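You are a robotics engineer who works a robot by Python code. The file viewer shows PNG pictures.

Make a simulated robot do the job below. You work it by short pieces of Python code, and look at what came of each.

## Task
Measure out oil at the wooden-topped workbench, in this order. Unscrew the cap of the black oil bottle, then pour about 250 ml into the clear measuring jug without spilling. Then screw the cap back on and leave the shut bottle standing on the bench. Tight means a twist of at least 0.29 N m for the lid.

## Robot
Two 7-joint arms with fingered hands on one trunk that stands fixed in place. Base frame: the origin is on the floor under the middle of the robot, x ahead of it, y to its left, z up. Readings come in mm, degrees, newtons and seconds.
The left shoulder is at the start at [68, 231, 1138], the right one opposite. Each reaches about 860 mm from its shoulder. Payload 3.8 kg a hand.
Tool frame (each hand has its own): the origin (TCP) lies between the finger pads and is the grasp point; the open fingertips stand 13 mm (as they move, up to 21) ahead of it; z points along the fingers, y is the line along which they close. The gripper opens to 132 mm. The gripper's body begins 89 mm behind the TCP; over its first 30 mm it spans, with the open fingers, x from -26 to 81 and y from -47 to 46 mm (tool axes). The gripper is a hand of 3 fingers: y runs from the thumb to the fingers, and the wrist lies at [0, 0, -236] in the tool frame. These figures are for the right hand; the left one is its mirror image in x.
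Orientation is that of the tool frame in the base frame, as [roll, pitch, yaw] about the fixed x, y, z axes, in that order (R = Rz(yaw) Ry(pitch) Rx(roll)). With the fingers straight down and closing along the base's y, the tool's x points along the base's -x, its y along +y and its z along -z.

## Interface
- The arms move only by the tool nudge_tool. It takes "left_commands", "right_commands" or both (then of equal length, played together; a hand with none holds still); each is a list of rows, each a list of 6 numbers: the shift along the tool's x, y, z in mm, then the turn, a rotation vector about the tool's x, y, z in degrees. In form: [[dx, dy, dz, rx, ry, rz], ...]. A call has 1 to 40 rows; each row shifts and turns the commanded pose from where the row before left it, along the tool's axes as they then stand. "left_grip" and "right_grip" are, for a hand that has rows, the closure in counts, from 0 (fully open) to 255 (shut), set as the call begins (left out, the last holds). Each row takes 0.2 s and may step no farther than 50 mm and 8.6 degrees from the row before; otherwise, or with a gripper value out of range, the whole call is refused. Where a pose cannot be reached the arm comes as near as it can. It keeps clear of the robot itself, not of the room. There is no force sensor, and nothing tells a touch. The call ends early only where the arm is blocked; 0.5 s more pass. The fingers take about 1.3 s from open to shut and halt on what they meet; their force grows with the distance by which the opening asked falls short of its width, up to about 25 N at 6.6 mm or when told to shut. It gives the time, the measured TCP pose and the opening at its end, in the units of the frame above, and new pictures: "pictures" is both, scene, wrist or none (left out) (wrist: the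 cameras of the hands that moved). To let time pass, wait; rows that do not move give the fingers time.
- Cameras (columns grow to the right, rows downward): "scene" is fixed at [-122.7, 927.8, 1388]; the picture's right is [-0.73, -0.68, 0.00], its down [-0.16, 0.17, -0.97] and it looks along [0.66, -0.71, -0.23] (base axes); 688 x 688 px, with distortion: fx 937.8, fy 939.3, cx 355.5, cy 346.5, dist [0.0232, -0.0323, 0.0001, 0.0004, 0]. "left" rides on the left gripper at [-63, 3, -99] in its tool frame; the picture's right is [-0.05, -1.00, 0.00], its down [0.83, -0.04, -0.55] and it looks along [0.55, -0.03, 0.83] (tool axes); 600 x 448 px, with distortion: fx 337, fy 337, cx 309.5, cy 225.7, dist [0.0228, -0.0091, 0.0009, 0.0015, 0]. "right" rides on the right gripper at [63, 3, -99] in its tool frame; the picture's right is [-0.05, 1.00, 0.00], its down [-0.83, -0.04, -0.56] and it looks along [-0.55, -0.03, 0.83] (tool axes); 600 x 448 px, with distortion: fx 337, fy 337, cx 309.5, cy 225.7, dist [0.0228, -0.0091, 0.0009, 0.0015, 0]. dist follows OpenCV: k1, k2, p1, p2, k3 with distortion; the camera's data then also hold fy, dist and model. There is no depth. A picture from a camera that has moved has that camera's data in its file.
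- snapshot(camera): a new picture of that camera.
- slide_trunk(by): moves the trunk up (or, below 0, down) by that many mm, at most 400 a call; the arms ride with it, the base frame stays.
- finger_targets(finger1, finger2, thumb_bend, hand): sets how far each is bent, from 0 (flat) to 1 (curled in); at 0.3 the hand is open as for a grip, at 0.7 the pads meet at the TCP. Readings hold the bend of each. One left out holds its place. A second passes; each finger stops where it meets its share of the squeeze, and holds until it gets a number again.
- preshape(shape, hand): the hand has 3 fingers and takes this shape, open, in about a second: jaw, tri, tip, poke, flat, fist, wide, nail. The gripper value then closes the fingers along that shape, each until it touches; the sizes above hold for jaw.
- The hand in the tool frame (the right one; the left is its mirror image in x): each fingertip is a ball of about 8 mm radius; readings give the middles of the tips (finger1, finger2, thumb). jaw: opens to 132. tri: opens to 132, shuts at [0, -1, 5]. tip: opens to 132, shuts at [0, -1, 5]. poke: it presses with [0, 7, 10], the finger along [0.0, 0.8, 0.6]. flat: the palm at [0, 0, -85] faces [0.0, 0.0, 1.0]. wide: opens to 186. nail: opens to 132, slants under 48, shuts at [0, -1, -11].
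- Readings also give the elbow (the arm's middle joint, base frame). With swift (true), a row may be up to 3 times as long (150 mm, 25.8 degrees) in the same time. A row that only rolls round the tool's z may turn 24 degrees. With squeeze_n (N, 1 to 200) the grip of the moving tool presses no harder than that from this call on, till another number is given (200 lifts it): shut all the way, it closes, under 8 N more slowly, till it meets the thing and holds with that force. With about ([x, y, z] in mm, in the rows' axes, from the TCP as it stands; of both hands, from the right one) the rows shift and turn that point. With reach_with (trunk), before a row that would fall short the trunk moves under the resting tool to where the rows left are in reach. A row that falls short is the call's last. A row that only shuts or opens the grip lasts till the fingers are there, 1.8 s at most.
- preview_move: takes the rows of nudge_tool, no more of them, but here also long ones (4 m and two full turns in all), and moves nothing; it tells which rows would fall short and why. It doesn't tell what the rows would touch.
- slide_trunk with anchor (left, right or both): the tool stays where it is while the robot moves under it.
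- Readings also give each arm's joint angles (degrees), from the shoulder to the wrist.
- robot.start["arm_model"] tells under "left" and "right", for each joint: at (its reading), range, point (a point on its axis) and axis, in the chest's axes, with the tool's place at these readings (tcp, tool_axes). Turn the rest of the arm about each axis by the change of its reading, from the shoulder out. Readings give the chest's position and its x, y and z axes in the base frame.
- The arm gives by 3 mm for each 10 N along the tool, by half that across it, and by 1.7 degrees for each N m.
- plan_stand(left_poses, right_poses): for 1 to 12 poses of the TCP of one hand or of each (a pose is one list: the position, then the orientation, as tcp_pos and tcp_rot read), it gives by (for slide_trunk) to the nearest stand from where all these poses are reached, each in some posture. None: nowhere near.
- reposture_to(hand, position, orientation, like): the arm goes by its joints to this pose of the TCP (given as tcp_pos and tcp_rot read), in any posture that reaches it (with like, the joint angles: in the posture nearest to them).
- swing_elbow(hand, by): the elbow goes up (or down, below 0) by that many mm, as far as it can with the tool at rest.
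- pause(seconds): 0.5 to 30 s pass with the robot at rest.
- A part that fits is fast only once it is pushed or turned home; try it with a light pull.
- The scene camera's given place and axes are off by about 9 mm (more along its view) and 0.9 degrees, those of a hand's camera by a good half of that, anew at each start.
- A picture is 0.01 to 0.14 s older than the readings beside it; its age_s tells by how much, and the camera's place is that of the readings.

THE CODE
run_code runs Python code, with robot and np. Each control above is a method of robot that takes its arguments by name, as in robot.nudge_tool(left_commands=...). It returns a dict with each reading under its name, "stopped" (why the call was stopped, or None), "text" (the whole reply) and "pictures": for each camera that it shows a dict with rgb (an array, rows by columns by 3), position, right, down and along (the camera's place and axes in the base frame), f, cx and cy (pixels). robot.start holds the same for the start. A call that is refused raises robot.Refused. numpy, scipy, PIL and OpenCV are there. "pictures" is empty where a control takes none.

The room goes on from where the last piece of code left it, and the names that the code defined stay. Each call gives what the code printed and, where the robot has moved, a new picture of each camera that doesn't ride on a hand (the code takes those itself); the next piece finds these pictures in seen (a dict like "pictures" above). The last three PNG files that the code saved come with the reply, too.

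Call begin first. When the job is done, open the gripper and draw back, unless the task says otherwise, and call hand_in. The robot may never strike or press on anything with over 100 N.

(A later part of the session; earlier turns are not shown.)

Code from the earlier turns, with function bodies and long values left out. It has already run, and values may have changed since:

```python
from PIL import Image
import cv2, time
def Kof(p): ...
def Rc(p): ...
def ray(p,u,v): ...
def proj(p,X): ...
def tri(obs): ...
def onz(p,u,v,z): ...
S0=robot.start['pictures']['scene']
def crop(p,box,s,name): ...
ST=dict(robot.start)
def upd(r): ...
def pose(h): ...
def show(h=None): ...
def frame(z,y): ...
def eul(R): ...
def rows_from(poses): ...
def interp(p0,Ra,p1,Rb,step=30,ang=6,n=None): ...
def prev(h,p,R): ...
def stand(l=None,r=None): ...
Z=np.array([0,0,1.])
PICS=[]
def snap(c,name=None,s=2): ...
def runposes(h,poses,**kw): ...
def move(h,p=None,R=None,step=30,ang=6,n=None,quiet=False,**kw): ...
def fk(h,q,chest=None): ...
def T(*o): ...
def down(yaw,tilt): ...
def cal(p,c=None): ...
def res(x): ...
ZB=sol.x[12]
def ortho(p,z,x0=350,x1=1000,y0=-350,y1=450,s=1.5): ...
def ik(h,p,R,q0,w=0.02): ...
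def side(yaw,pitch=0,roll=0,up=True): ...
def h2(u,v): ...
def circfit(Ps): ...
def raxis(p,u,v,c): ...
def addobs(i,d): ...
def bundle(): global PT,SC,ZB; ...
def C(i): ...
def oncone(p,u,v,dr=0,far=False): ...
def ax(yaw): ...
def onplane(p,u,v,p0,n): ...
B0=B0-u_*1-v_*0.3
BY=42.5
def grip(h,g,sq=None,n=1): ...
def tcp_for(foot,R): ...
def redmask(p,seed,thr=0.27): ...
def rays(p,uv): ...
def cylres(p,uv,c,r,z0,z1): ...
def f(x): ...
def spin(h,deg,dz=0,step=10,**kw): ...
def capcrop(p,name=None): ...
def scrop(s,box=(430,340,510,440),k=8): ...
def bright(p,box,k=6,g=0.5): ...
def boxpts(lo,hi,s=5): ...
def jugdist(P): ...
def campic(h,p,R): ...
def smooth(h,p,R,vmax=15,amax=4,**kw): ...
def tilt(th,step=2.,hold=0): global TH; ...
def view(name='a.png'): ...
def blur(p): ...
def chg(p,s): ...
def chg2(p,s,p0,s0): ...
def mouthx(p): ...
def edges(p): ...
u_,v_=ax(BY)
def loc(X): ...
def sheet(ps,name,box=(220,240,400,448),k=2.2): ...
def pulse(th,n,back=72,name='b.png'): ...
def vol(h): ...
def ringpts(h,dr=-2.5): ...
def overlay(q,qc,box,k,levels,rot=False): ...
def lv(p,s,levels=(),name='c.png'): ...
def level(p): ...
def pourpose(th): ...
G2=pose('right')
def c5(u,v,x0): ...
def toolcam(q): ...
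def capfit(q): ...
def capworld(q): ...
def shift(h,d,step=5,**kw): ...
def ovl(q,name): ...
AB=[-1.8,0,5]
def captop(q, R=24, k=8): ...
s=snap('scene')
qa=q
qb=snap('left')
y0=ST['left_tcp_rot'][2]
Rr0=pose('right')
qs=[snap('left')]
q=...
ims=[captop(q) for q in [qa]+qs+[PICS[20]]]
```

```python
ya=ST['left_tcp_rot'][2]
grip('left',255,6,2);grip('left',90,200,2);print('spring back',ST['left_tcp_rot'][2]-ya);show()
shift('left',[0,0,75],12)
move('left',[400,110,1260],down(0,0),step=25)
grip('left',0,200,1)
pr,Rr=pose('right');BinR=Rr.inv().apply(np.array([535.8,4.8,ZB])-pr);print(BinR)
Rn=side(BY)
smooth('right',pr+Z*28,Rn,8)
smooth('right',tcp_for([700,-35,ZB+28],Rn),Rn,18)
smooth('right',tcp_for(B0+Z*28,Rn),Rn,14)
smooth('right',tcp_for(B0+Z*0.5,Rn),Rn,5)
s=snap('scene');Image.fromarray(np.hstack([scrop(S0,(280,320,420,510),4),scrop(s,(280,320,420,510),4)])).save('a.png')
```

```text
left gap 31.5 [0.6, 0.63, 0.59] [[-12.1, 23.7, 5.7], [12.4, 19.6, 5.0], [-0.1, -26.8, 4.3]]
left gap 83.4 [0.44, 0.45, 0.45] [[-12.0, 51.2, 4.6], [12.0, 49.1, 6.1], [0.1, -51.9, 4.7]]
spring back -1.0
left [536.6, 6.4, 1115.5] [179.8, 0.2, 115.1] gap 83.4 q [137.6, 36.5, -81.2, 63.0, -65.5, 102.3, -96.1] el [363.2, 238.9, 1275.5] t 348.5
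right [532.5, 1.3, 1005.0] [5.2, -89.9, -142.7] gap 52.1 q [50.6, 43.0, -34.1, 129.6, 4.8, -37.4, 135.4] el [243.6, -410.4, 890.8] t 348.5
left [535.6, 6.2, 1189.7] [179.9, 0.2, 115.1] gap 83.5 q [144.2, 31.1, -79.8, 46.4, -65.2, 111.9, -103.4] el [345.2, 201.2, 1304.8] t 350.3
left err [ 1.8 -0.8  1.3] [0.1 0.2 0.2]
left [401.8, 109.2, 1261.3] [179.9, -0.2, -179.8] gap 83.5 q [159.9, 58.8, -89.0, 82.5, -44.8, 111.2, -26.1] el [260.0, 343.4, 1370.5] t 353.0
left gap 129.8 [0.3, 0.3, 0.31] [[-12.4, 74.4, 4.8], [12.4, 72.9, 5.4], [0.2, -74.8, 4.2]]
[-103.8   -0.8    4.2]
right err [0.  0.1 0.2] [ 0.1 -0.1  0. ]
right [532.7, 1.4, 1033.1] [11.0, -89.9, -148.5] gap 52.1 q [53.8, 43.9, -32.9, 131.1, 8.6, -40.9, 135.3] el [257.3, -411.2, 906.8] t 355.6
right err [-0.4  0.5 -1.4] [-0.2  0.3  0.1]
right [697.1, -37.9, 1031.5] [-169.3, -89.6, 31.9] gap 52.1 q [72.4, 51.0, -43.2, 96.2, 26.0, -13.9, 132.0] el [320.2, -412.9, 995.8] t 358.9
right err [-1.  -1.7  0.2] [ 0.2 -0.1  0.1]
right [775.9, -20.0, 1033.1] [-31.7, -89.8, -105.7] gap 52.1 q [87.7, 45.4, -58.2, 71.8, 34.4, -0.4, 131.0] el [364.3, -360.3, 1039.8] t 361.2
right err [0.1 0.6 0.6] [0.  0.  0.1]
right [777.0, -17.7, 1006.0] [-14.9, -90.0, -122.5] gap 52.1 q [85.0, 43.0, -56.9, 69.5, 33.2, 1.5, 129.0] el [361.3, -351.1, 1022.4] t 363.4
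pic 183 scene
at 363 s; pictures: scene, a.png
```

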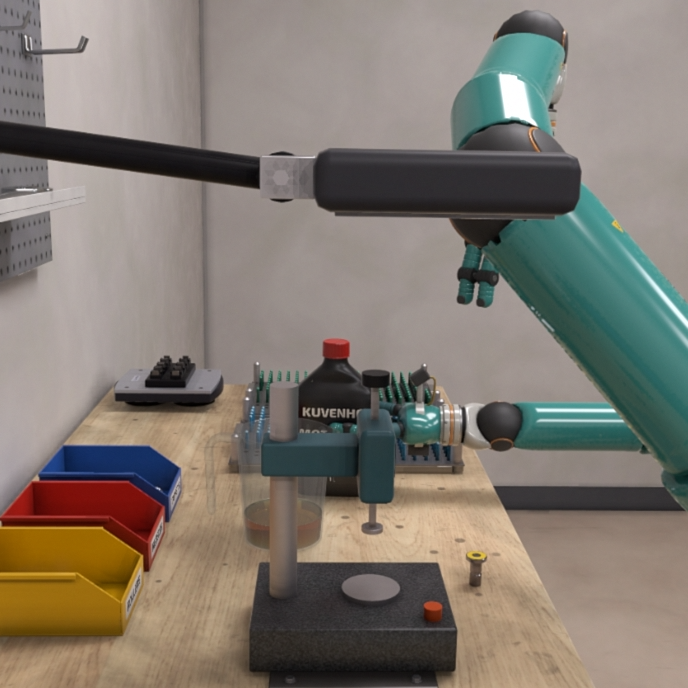

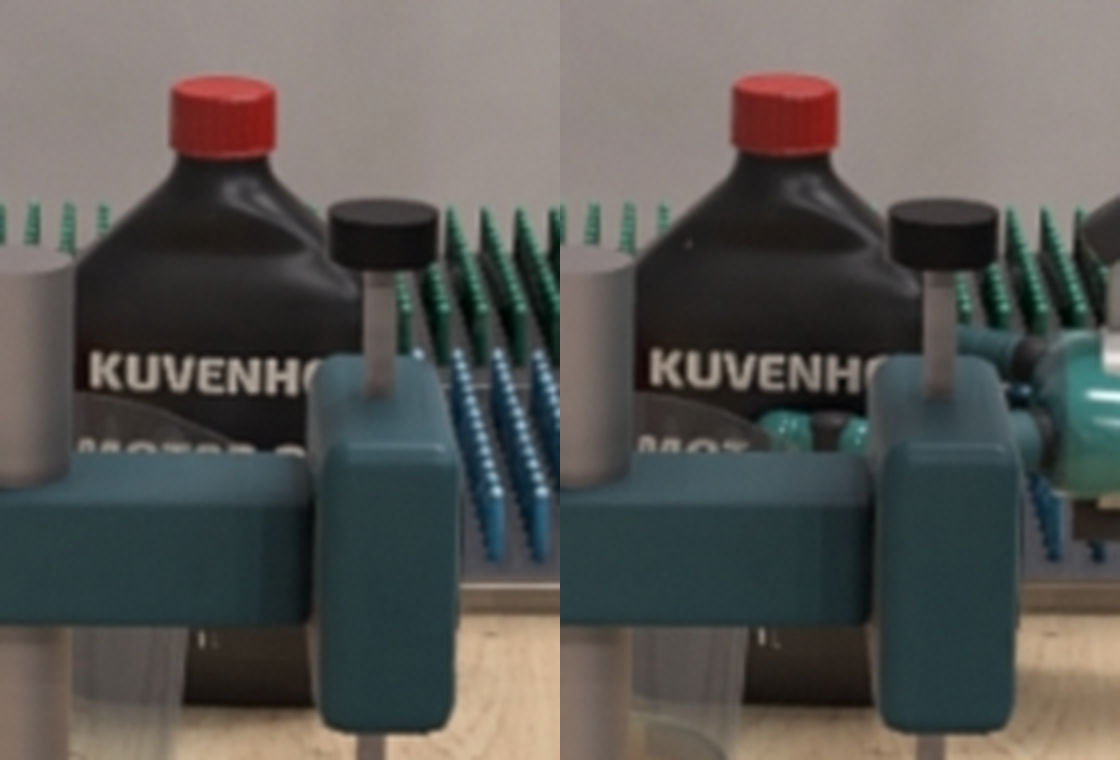

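```python
upd(robot.nudge_tool(right_commands=[[-1.5,0,0,0,0,0],[0]*6]))
grip('right',255,5,2);grip('right',70,200,2)
move('right',B0-u_*125+Z*105,side(BY),step=12)
grip('right',0,200,1)
move('right',[600,-40,1010],side(55,-4),step=18)
move('right',[635,40,1000],side(65,-5),step=15)
p=snap('right');Image.fromarray(p['rgb']).crop((220,20,480,310)).resize((1040,1160),Image.LANCZOS).save('b.png')
move('right',[590,-30,1030],side(50),step=20)
move('right',[590,-90,1160],side(38,12),step=20)
p=snap('right','a.png')
```

```text
right gap 52.8 [0.54, 0.55, 0.54] [[12.4, 34.0, 5.6], [-11.7, 32.6, 5.3], [-0.1, -36.0, 4.0]]
right gap 94.6 [0.41, 0.41, 0.42] [[12.4, 56.1, 4.3], [-11.6, 56.2, 5.8], [0.0, -57.6, 3.7]]
right err [ 0.9 -0.4 -0.5] [ 0.1 -0.  -0.1]
right [688.2, -99.8, 1005.6] [-31.5, -89.9, -106.1] gap 94.6 q [65.6, 58.2, -41.9, 97.2, 32.5, -5.4, 126.8] el [283.1, -455.2, 995.5] t 369.3
right gap 132.2 [0.3, 0.3, 0.3] [[12.3, 74.0, 4.6], [-12.5, 74.2, 4.8], [-0.1, -75.1, 4.0]]
right err [-0.8  1.6  0. ] [ 0.1  0.1 -0.1]
right [599.2, -38.4, 1010.0] [-2.4, -86.0, -122.7] gap 131.6 q [61.8, 58.9, -43.2, 108.7, 33.2, -0.5, 124.7] el [270.7, -458.1, 980.8] t 371.8
right err [-0.3 -1.4  0. ] [-0.2  0.1 -0.1]
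right [634.7, 38.6, 1000.0] [0.0, -85.2, -115.1] gap 131.6 q [80.7, 51.0, -63.2, 89.0, 27.9, 15.1, 135.8] el [339.6, -395.8, 1021.2] t 373.5
pic 184 right
right err [1.8 0.  0.5] [-0.2  0.1 -0.2]
right [591.8, -30.0, 1030.5] [154.4, -89.8, 75.4] gap 131.6 q [61.7, 57.3, -38.2, 116.1, 26.5, -16.6, 131.7] el [273.7, -453.6, 978.5] t 375.1
right err [-1.3 -1.1 -0.6] [ 0.3 -0.   0.3]
right [588.7, -91.1, 1159.4] [-178.9, -78.2, 37.2] gap 131.6 q [82.9, 74.3, -36.0, 123.2, 51.9, -42.5, 136.3] el [278.4, -486.3, 1111.5] t 377.1
pic 185 right
at 377 s; pictures: scene, b.png, a.png
```

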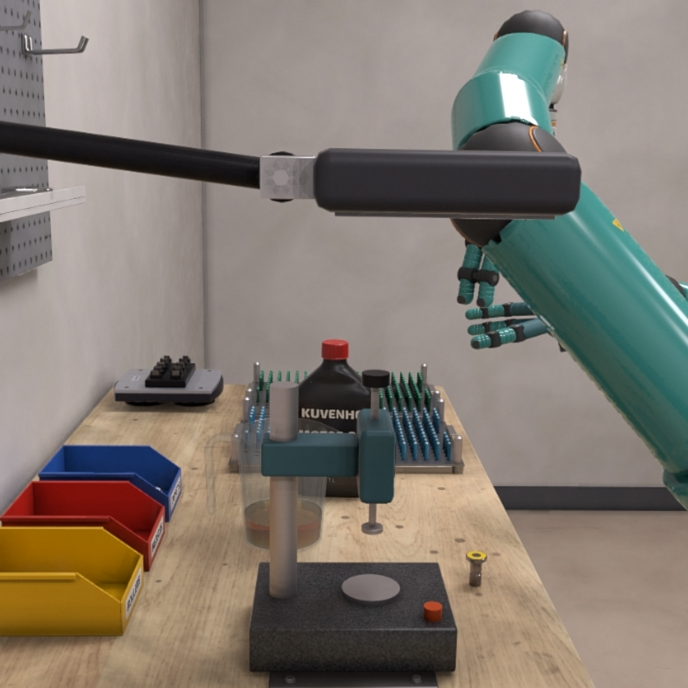

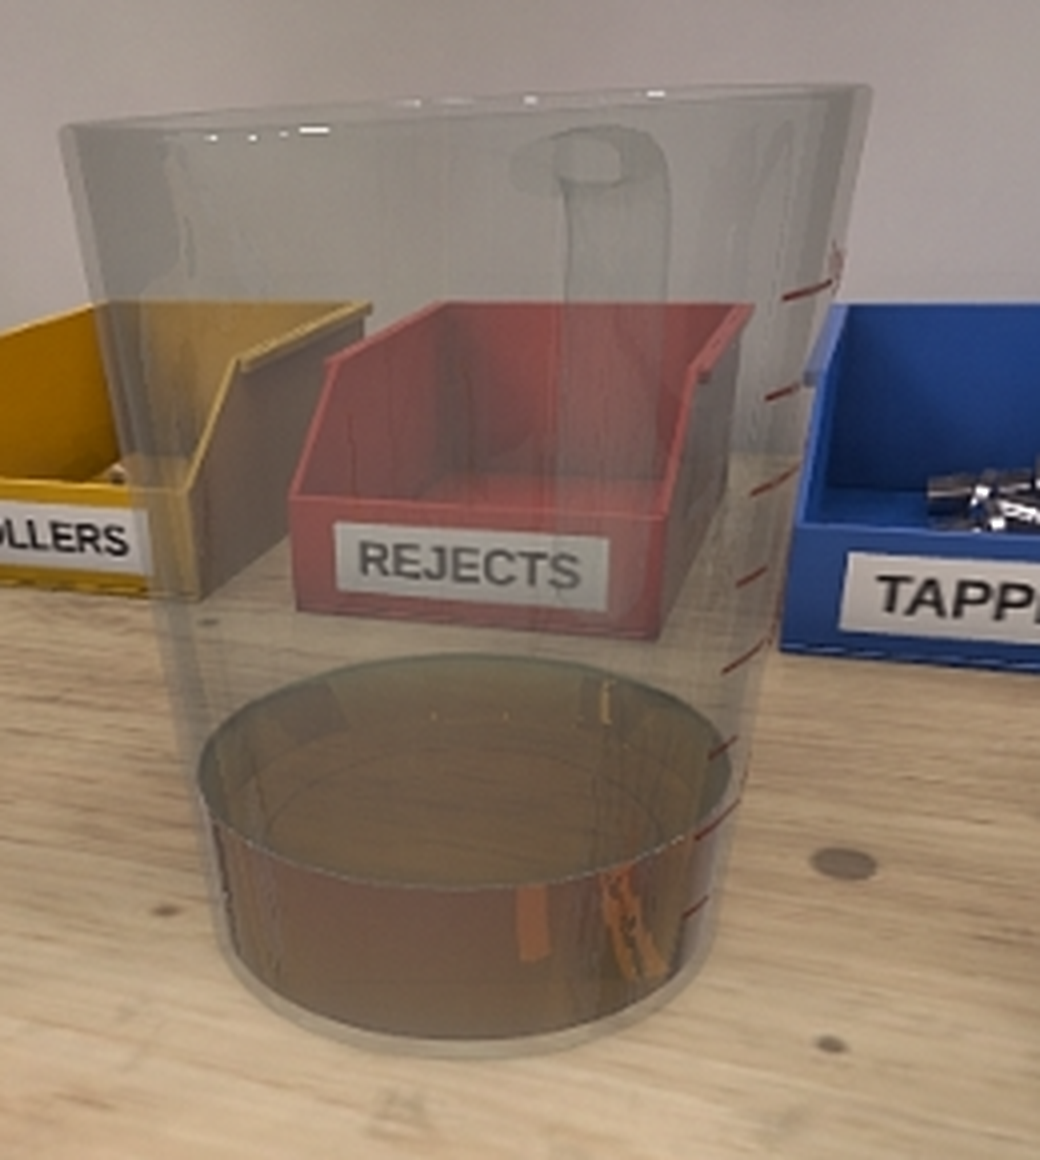

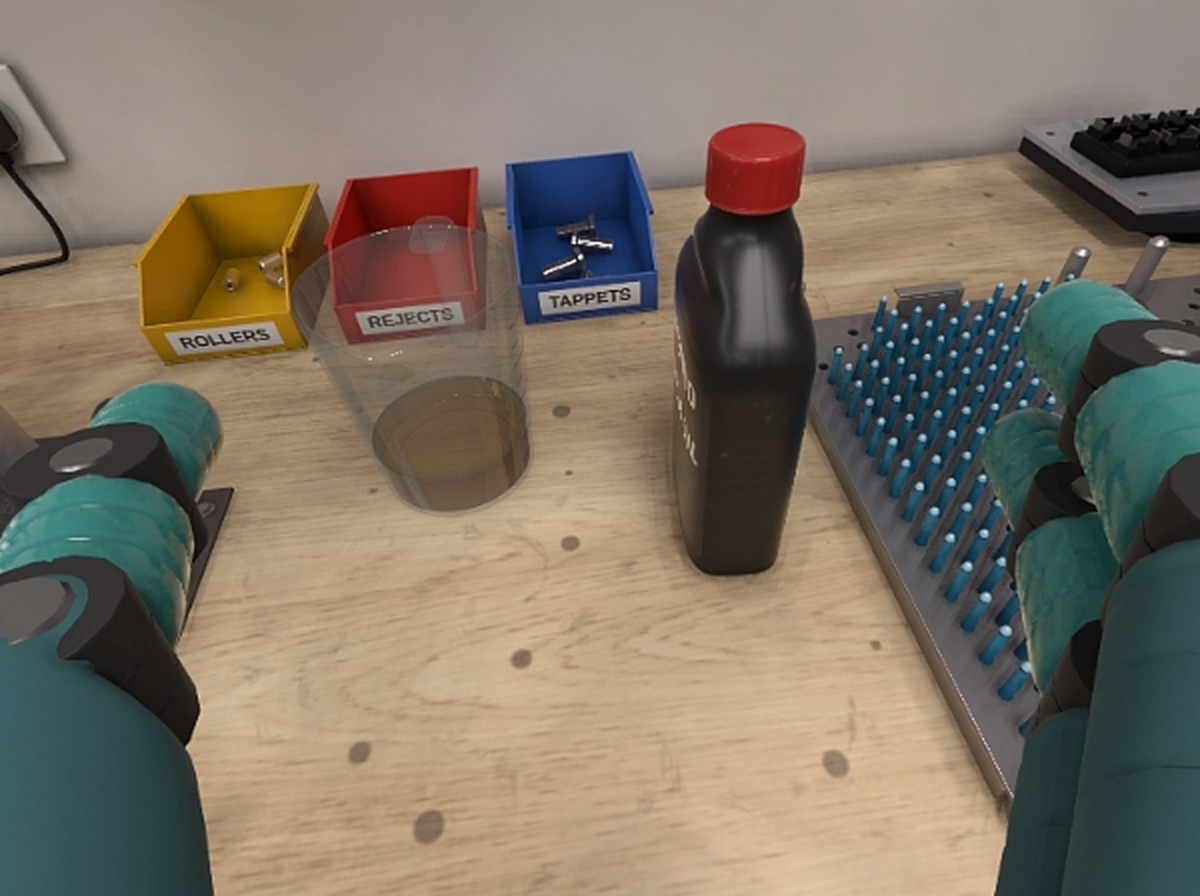

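```python
move('right',[530,-170,1200],side(25,18),step=20)
upd(robot.pause(seconds=2));snap('right','a.png');show()
```

```text
right err [ 0.3 -0.6  0. ] [-0.1 -0.   0.1]
right [530.3, -170.6, 1200.0] [179.7, -72.0, 25.4] gap 131.6 q [86.5, 90.9, -28.2, 133.7, 63.7, -57.4, 145.9] el [211.5, -524.2, 1177.0] t 378.8
pic 186 right
left [401.9, 109.1, 1261.4] [179.9, -0.1, -180.0] gap 129.9 q [159.4, 58.7, -89.0, 82.7, -44.9, 111.0, -26.3] el [262.4, 340.8, 1371.2] t 380.8
right [530.8, -170.5, 1199.8] [179.4, -72.0, 25.5] gap 131.6 q [86.6, 90.8, -28.3, 133.6, 63.7, -57.5, 145.8] el [211.1, -520.5, 1175.4] t 380.8
at 381 s; pictures: scene, a.png
```

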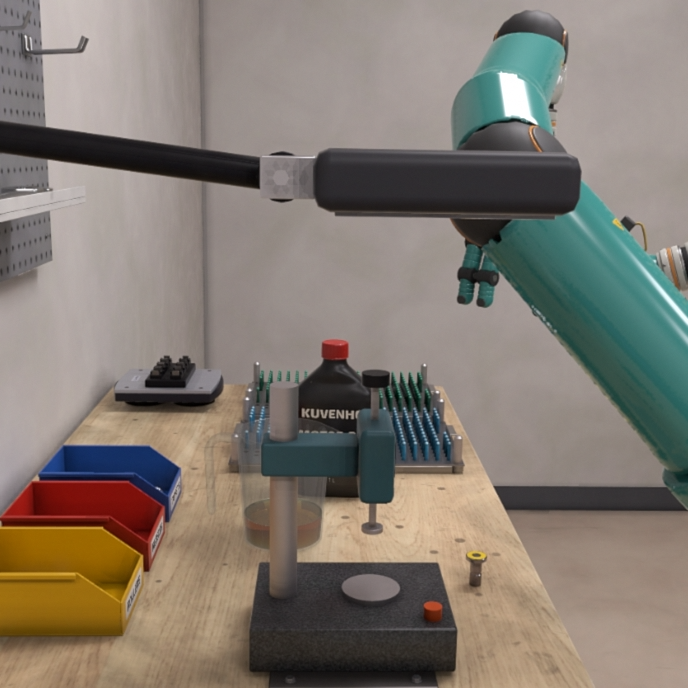

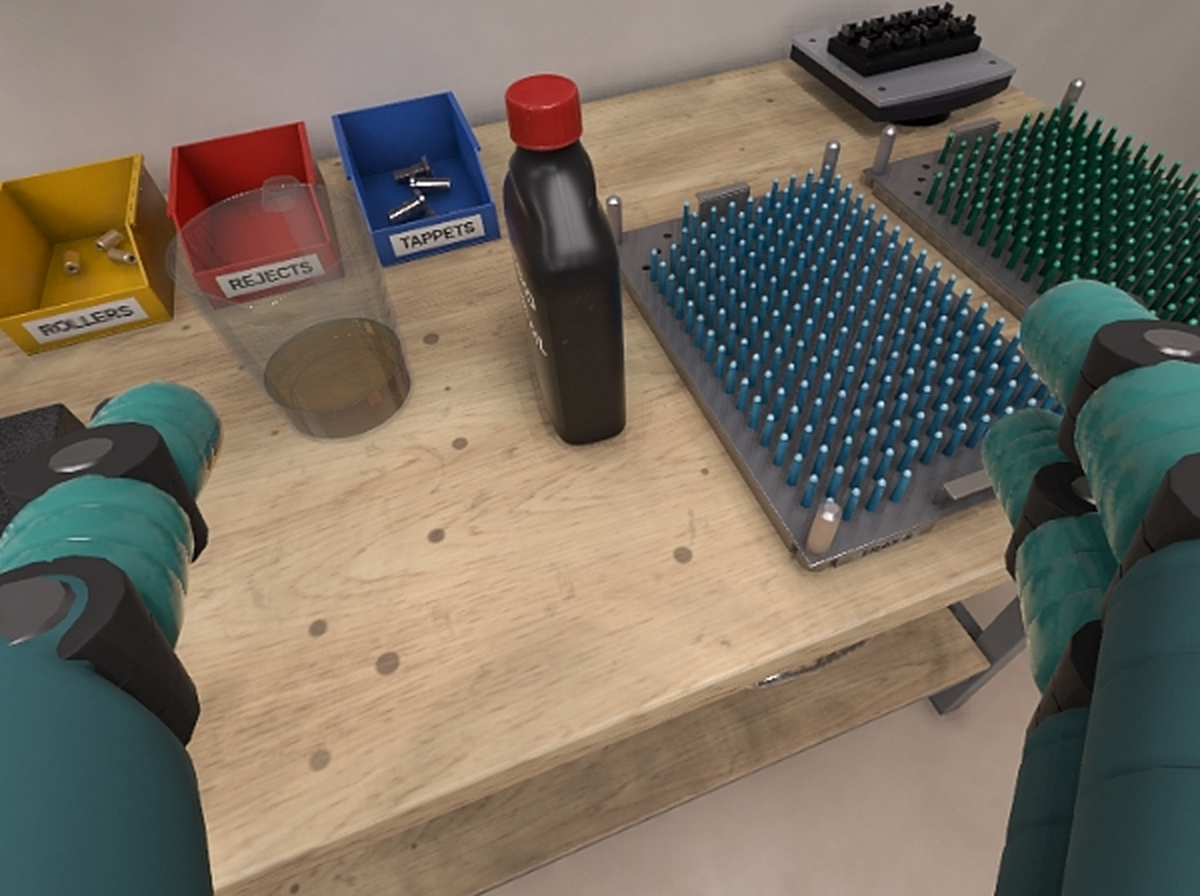

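Request:
hand_in()

```text
Handed in.
```

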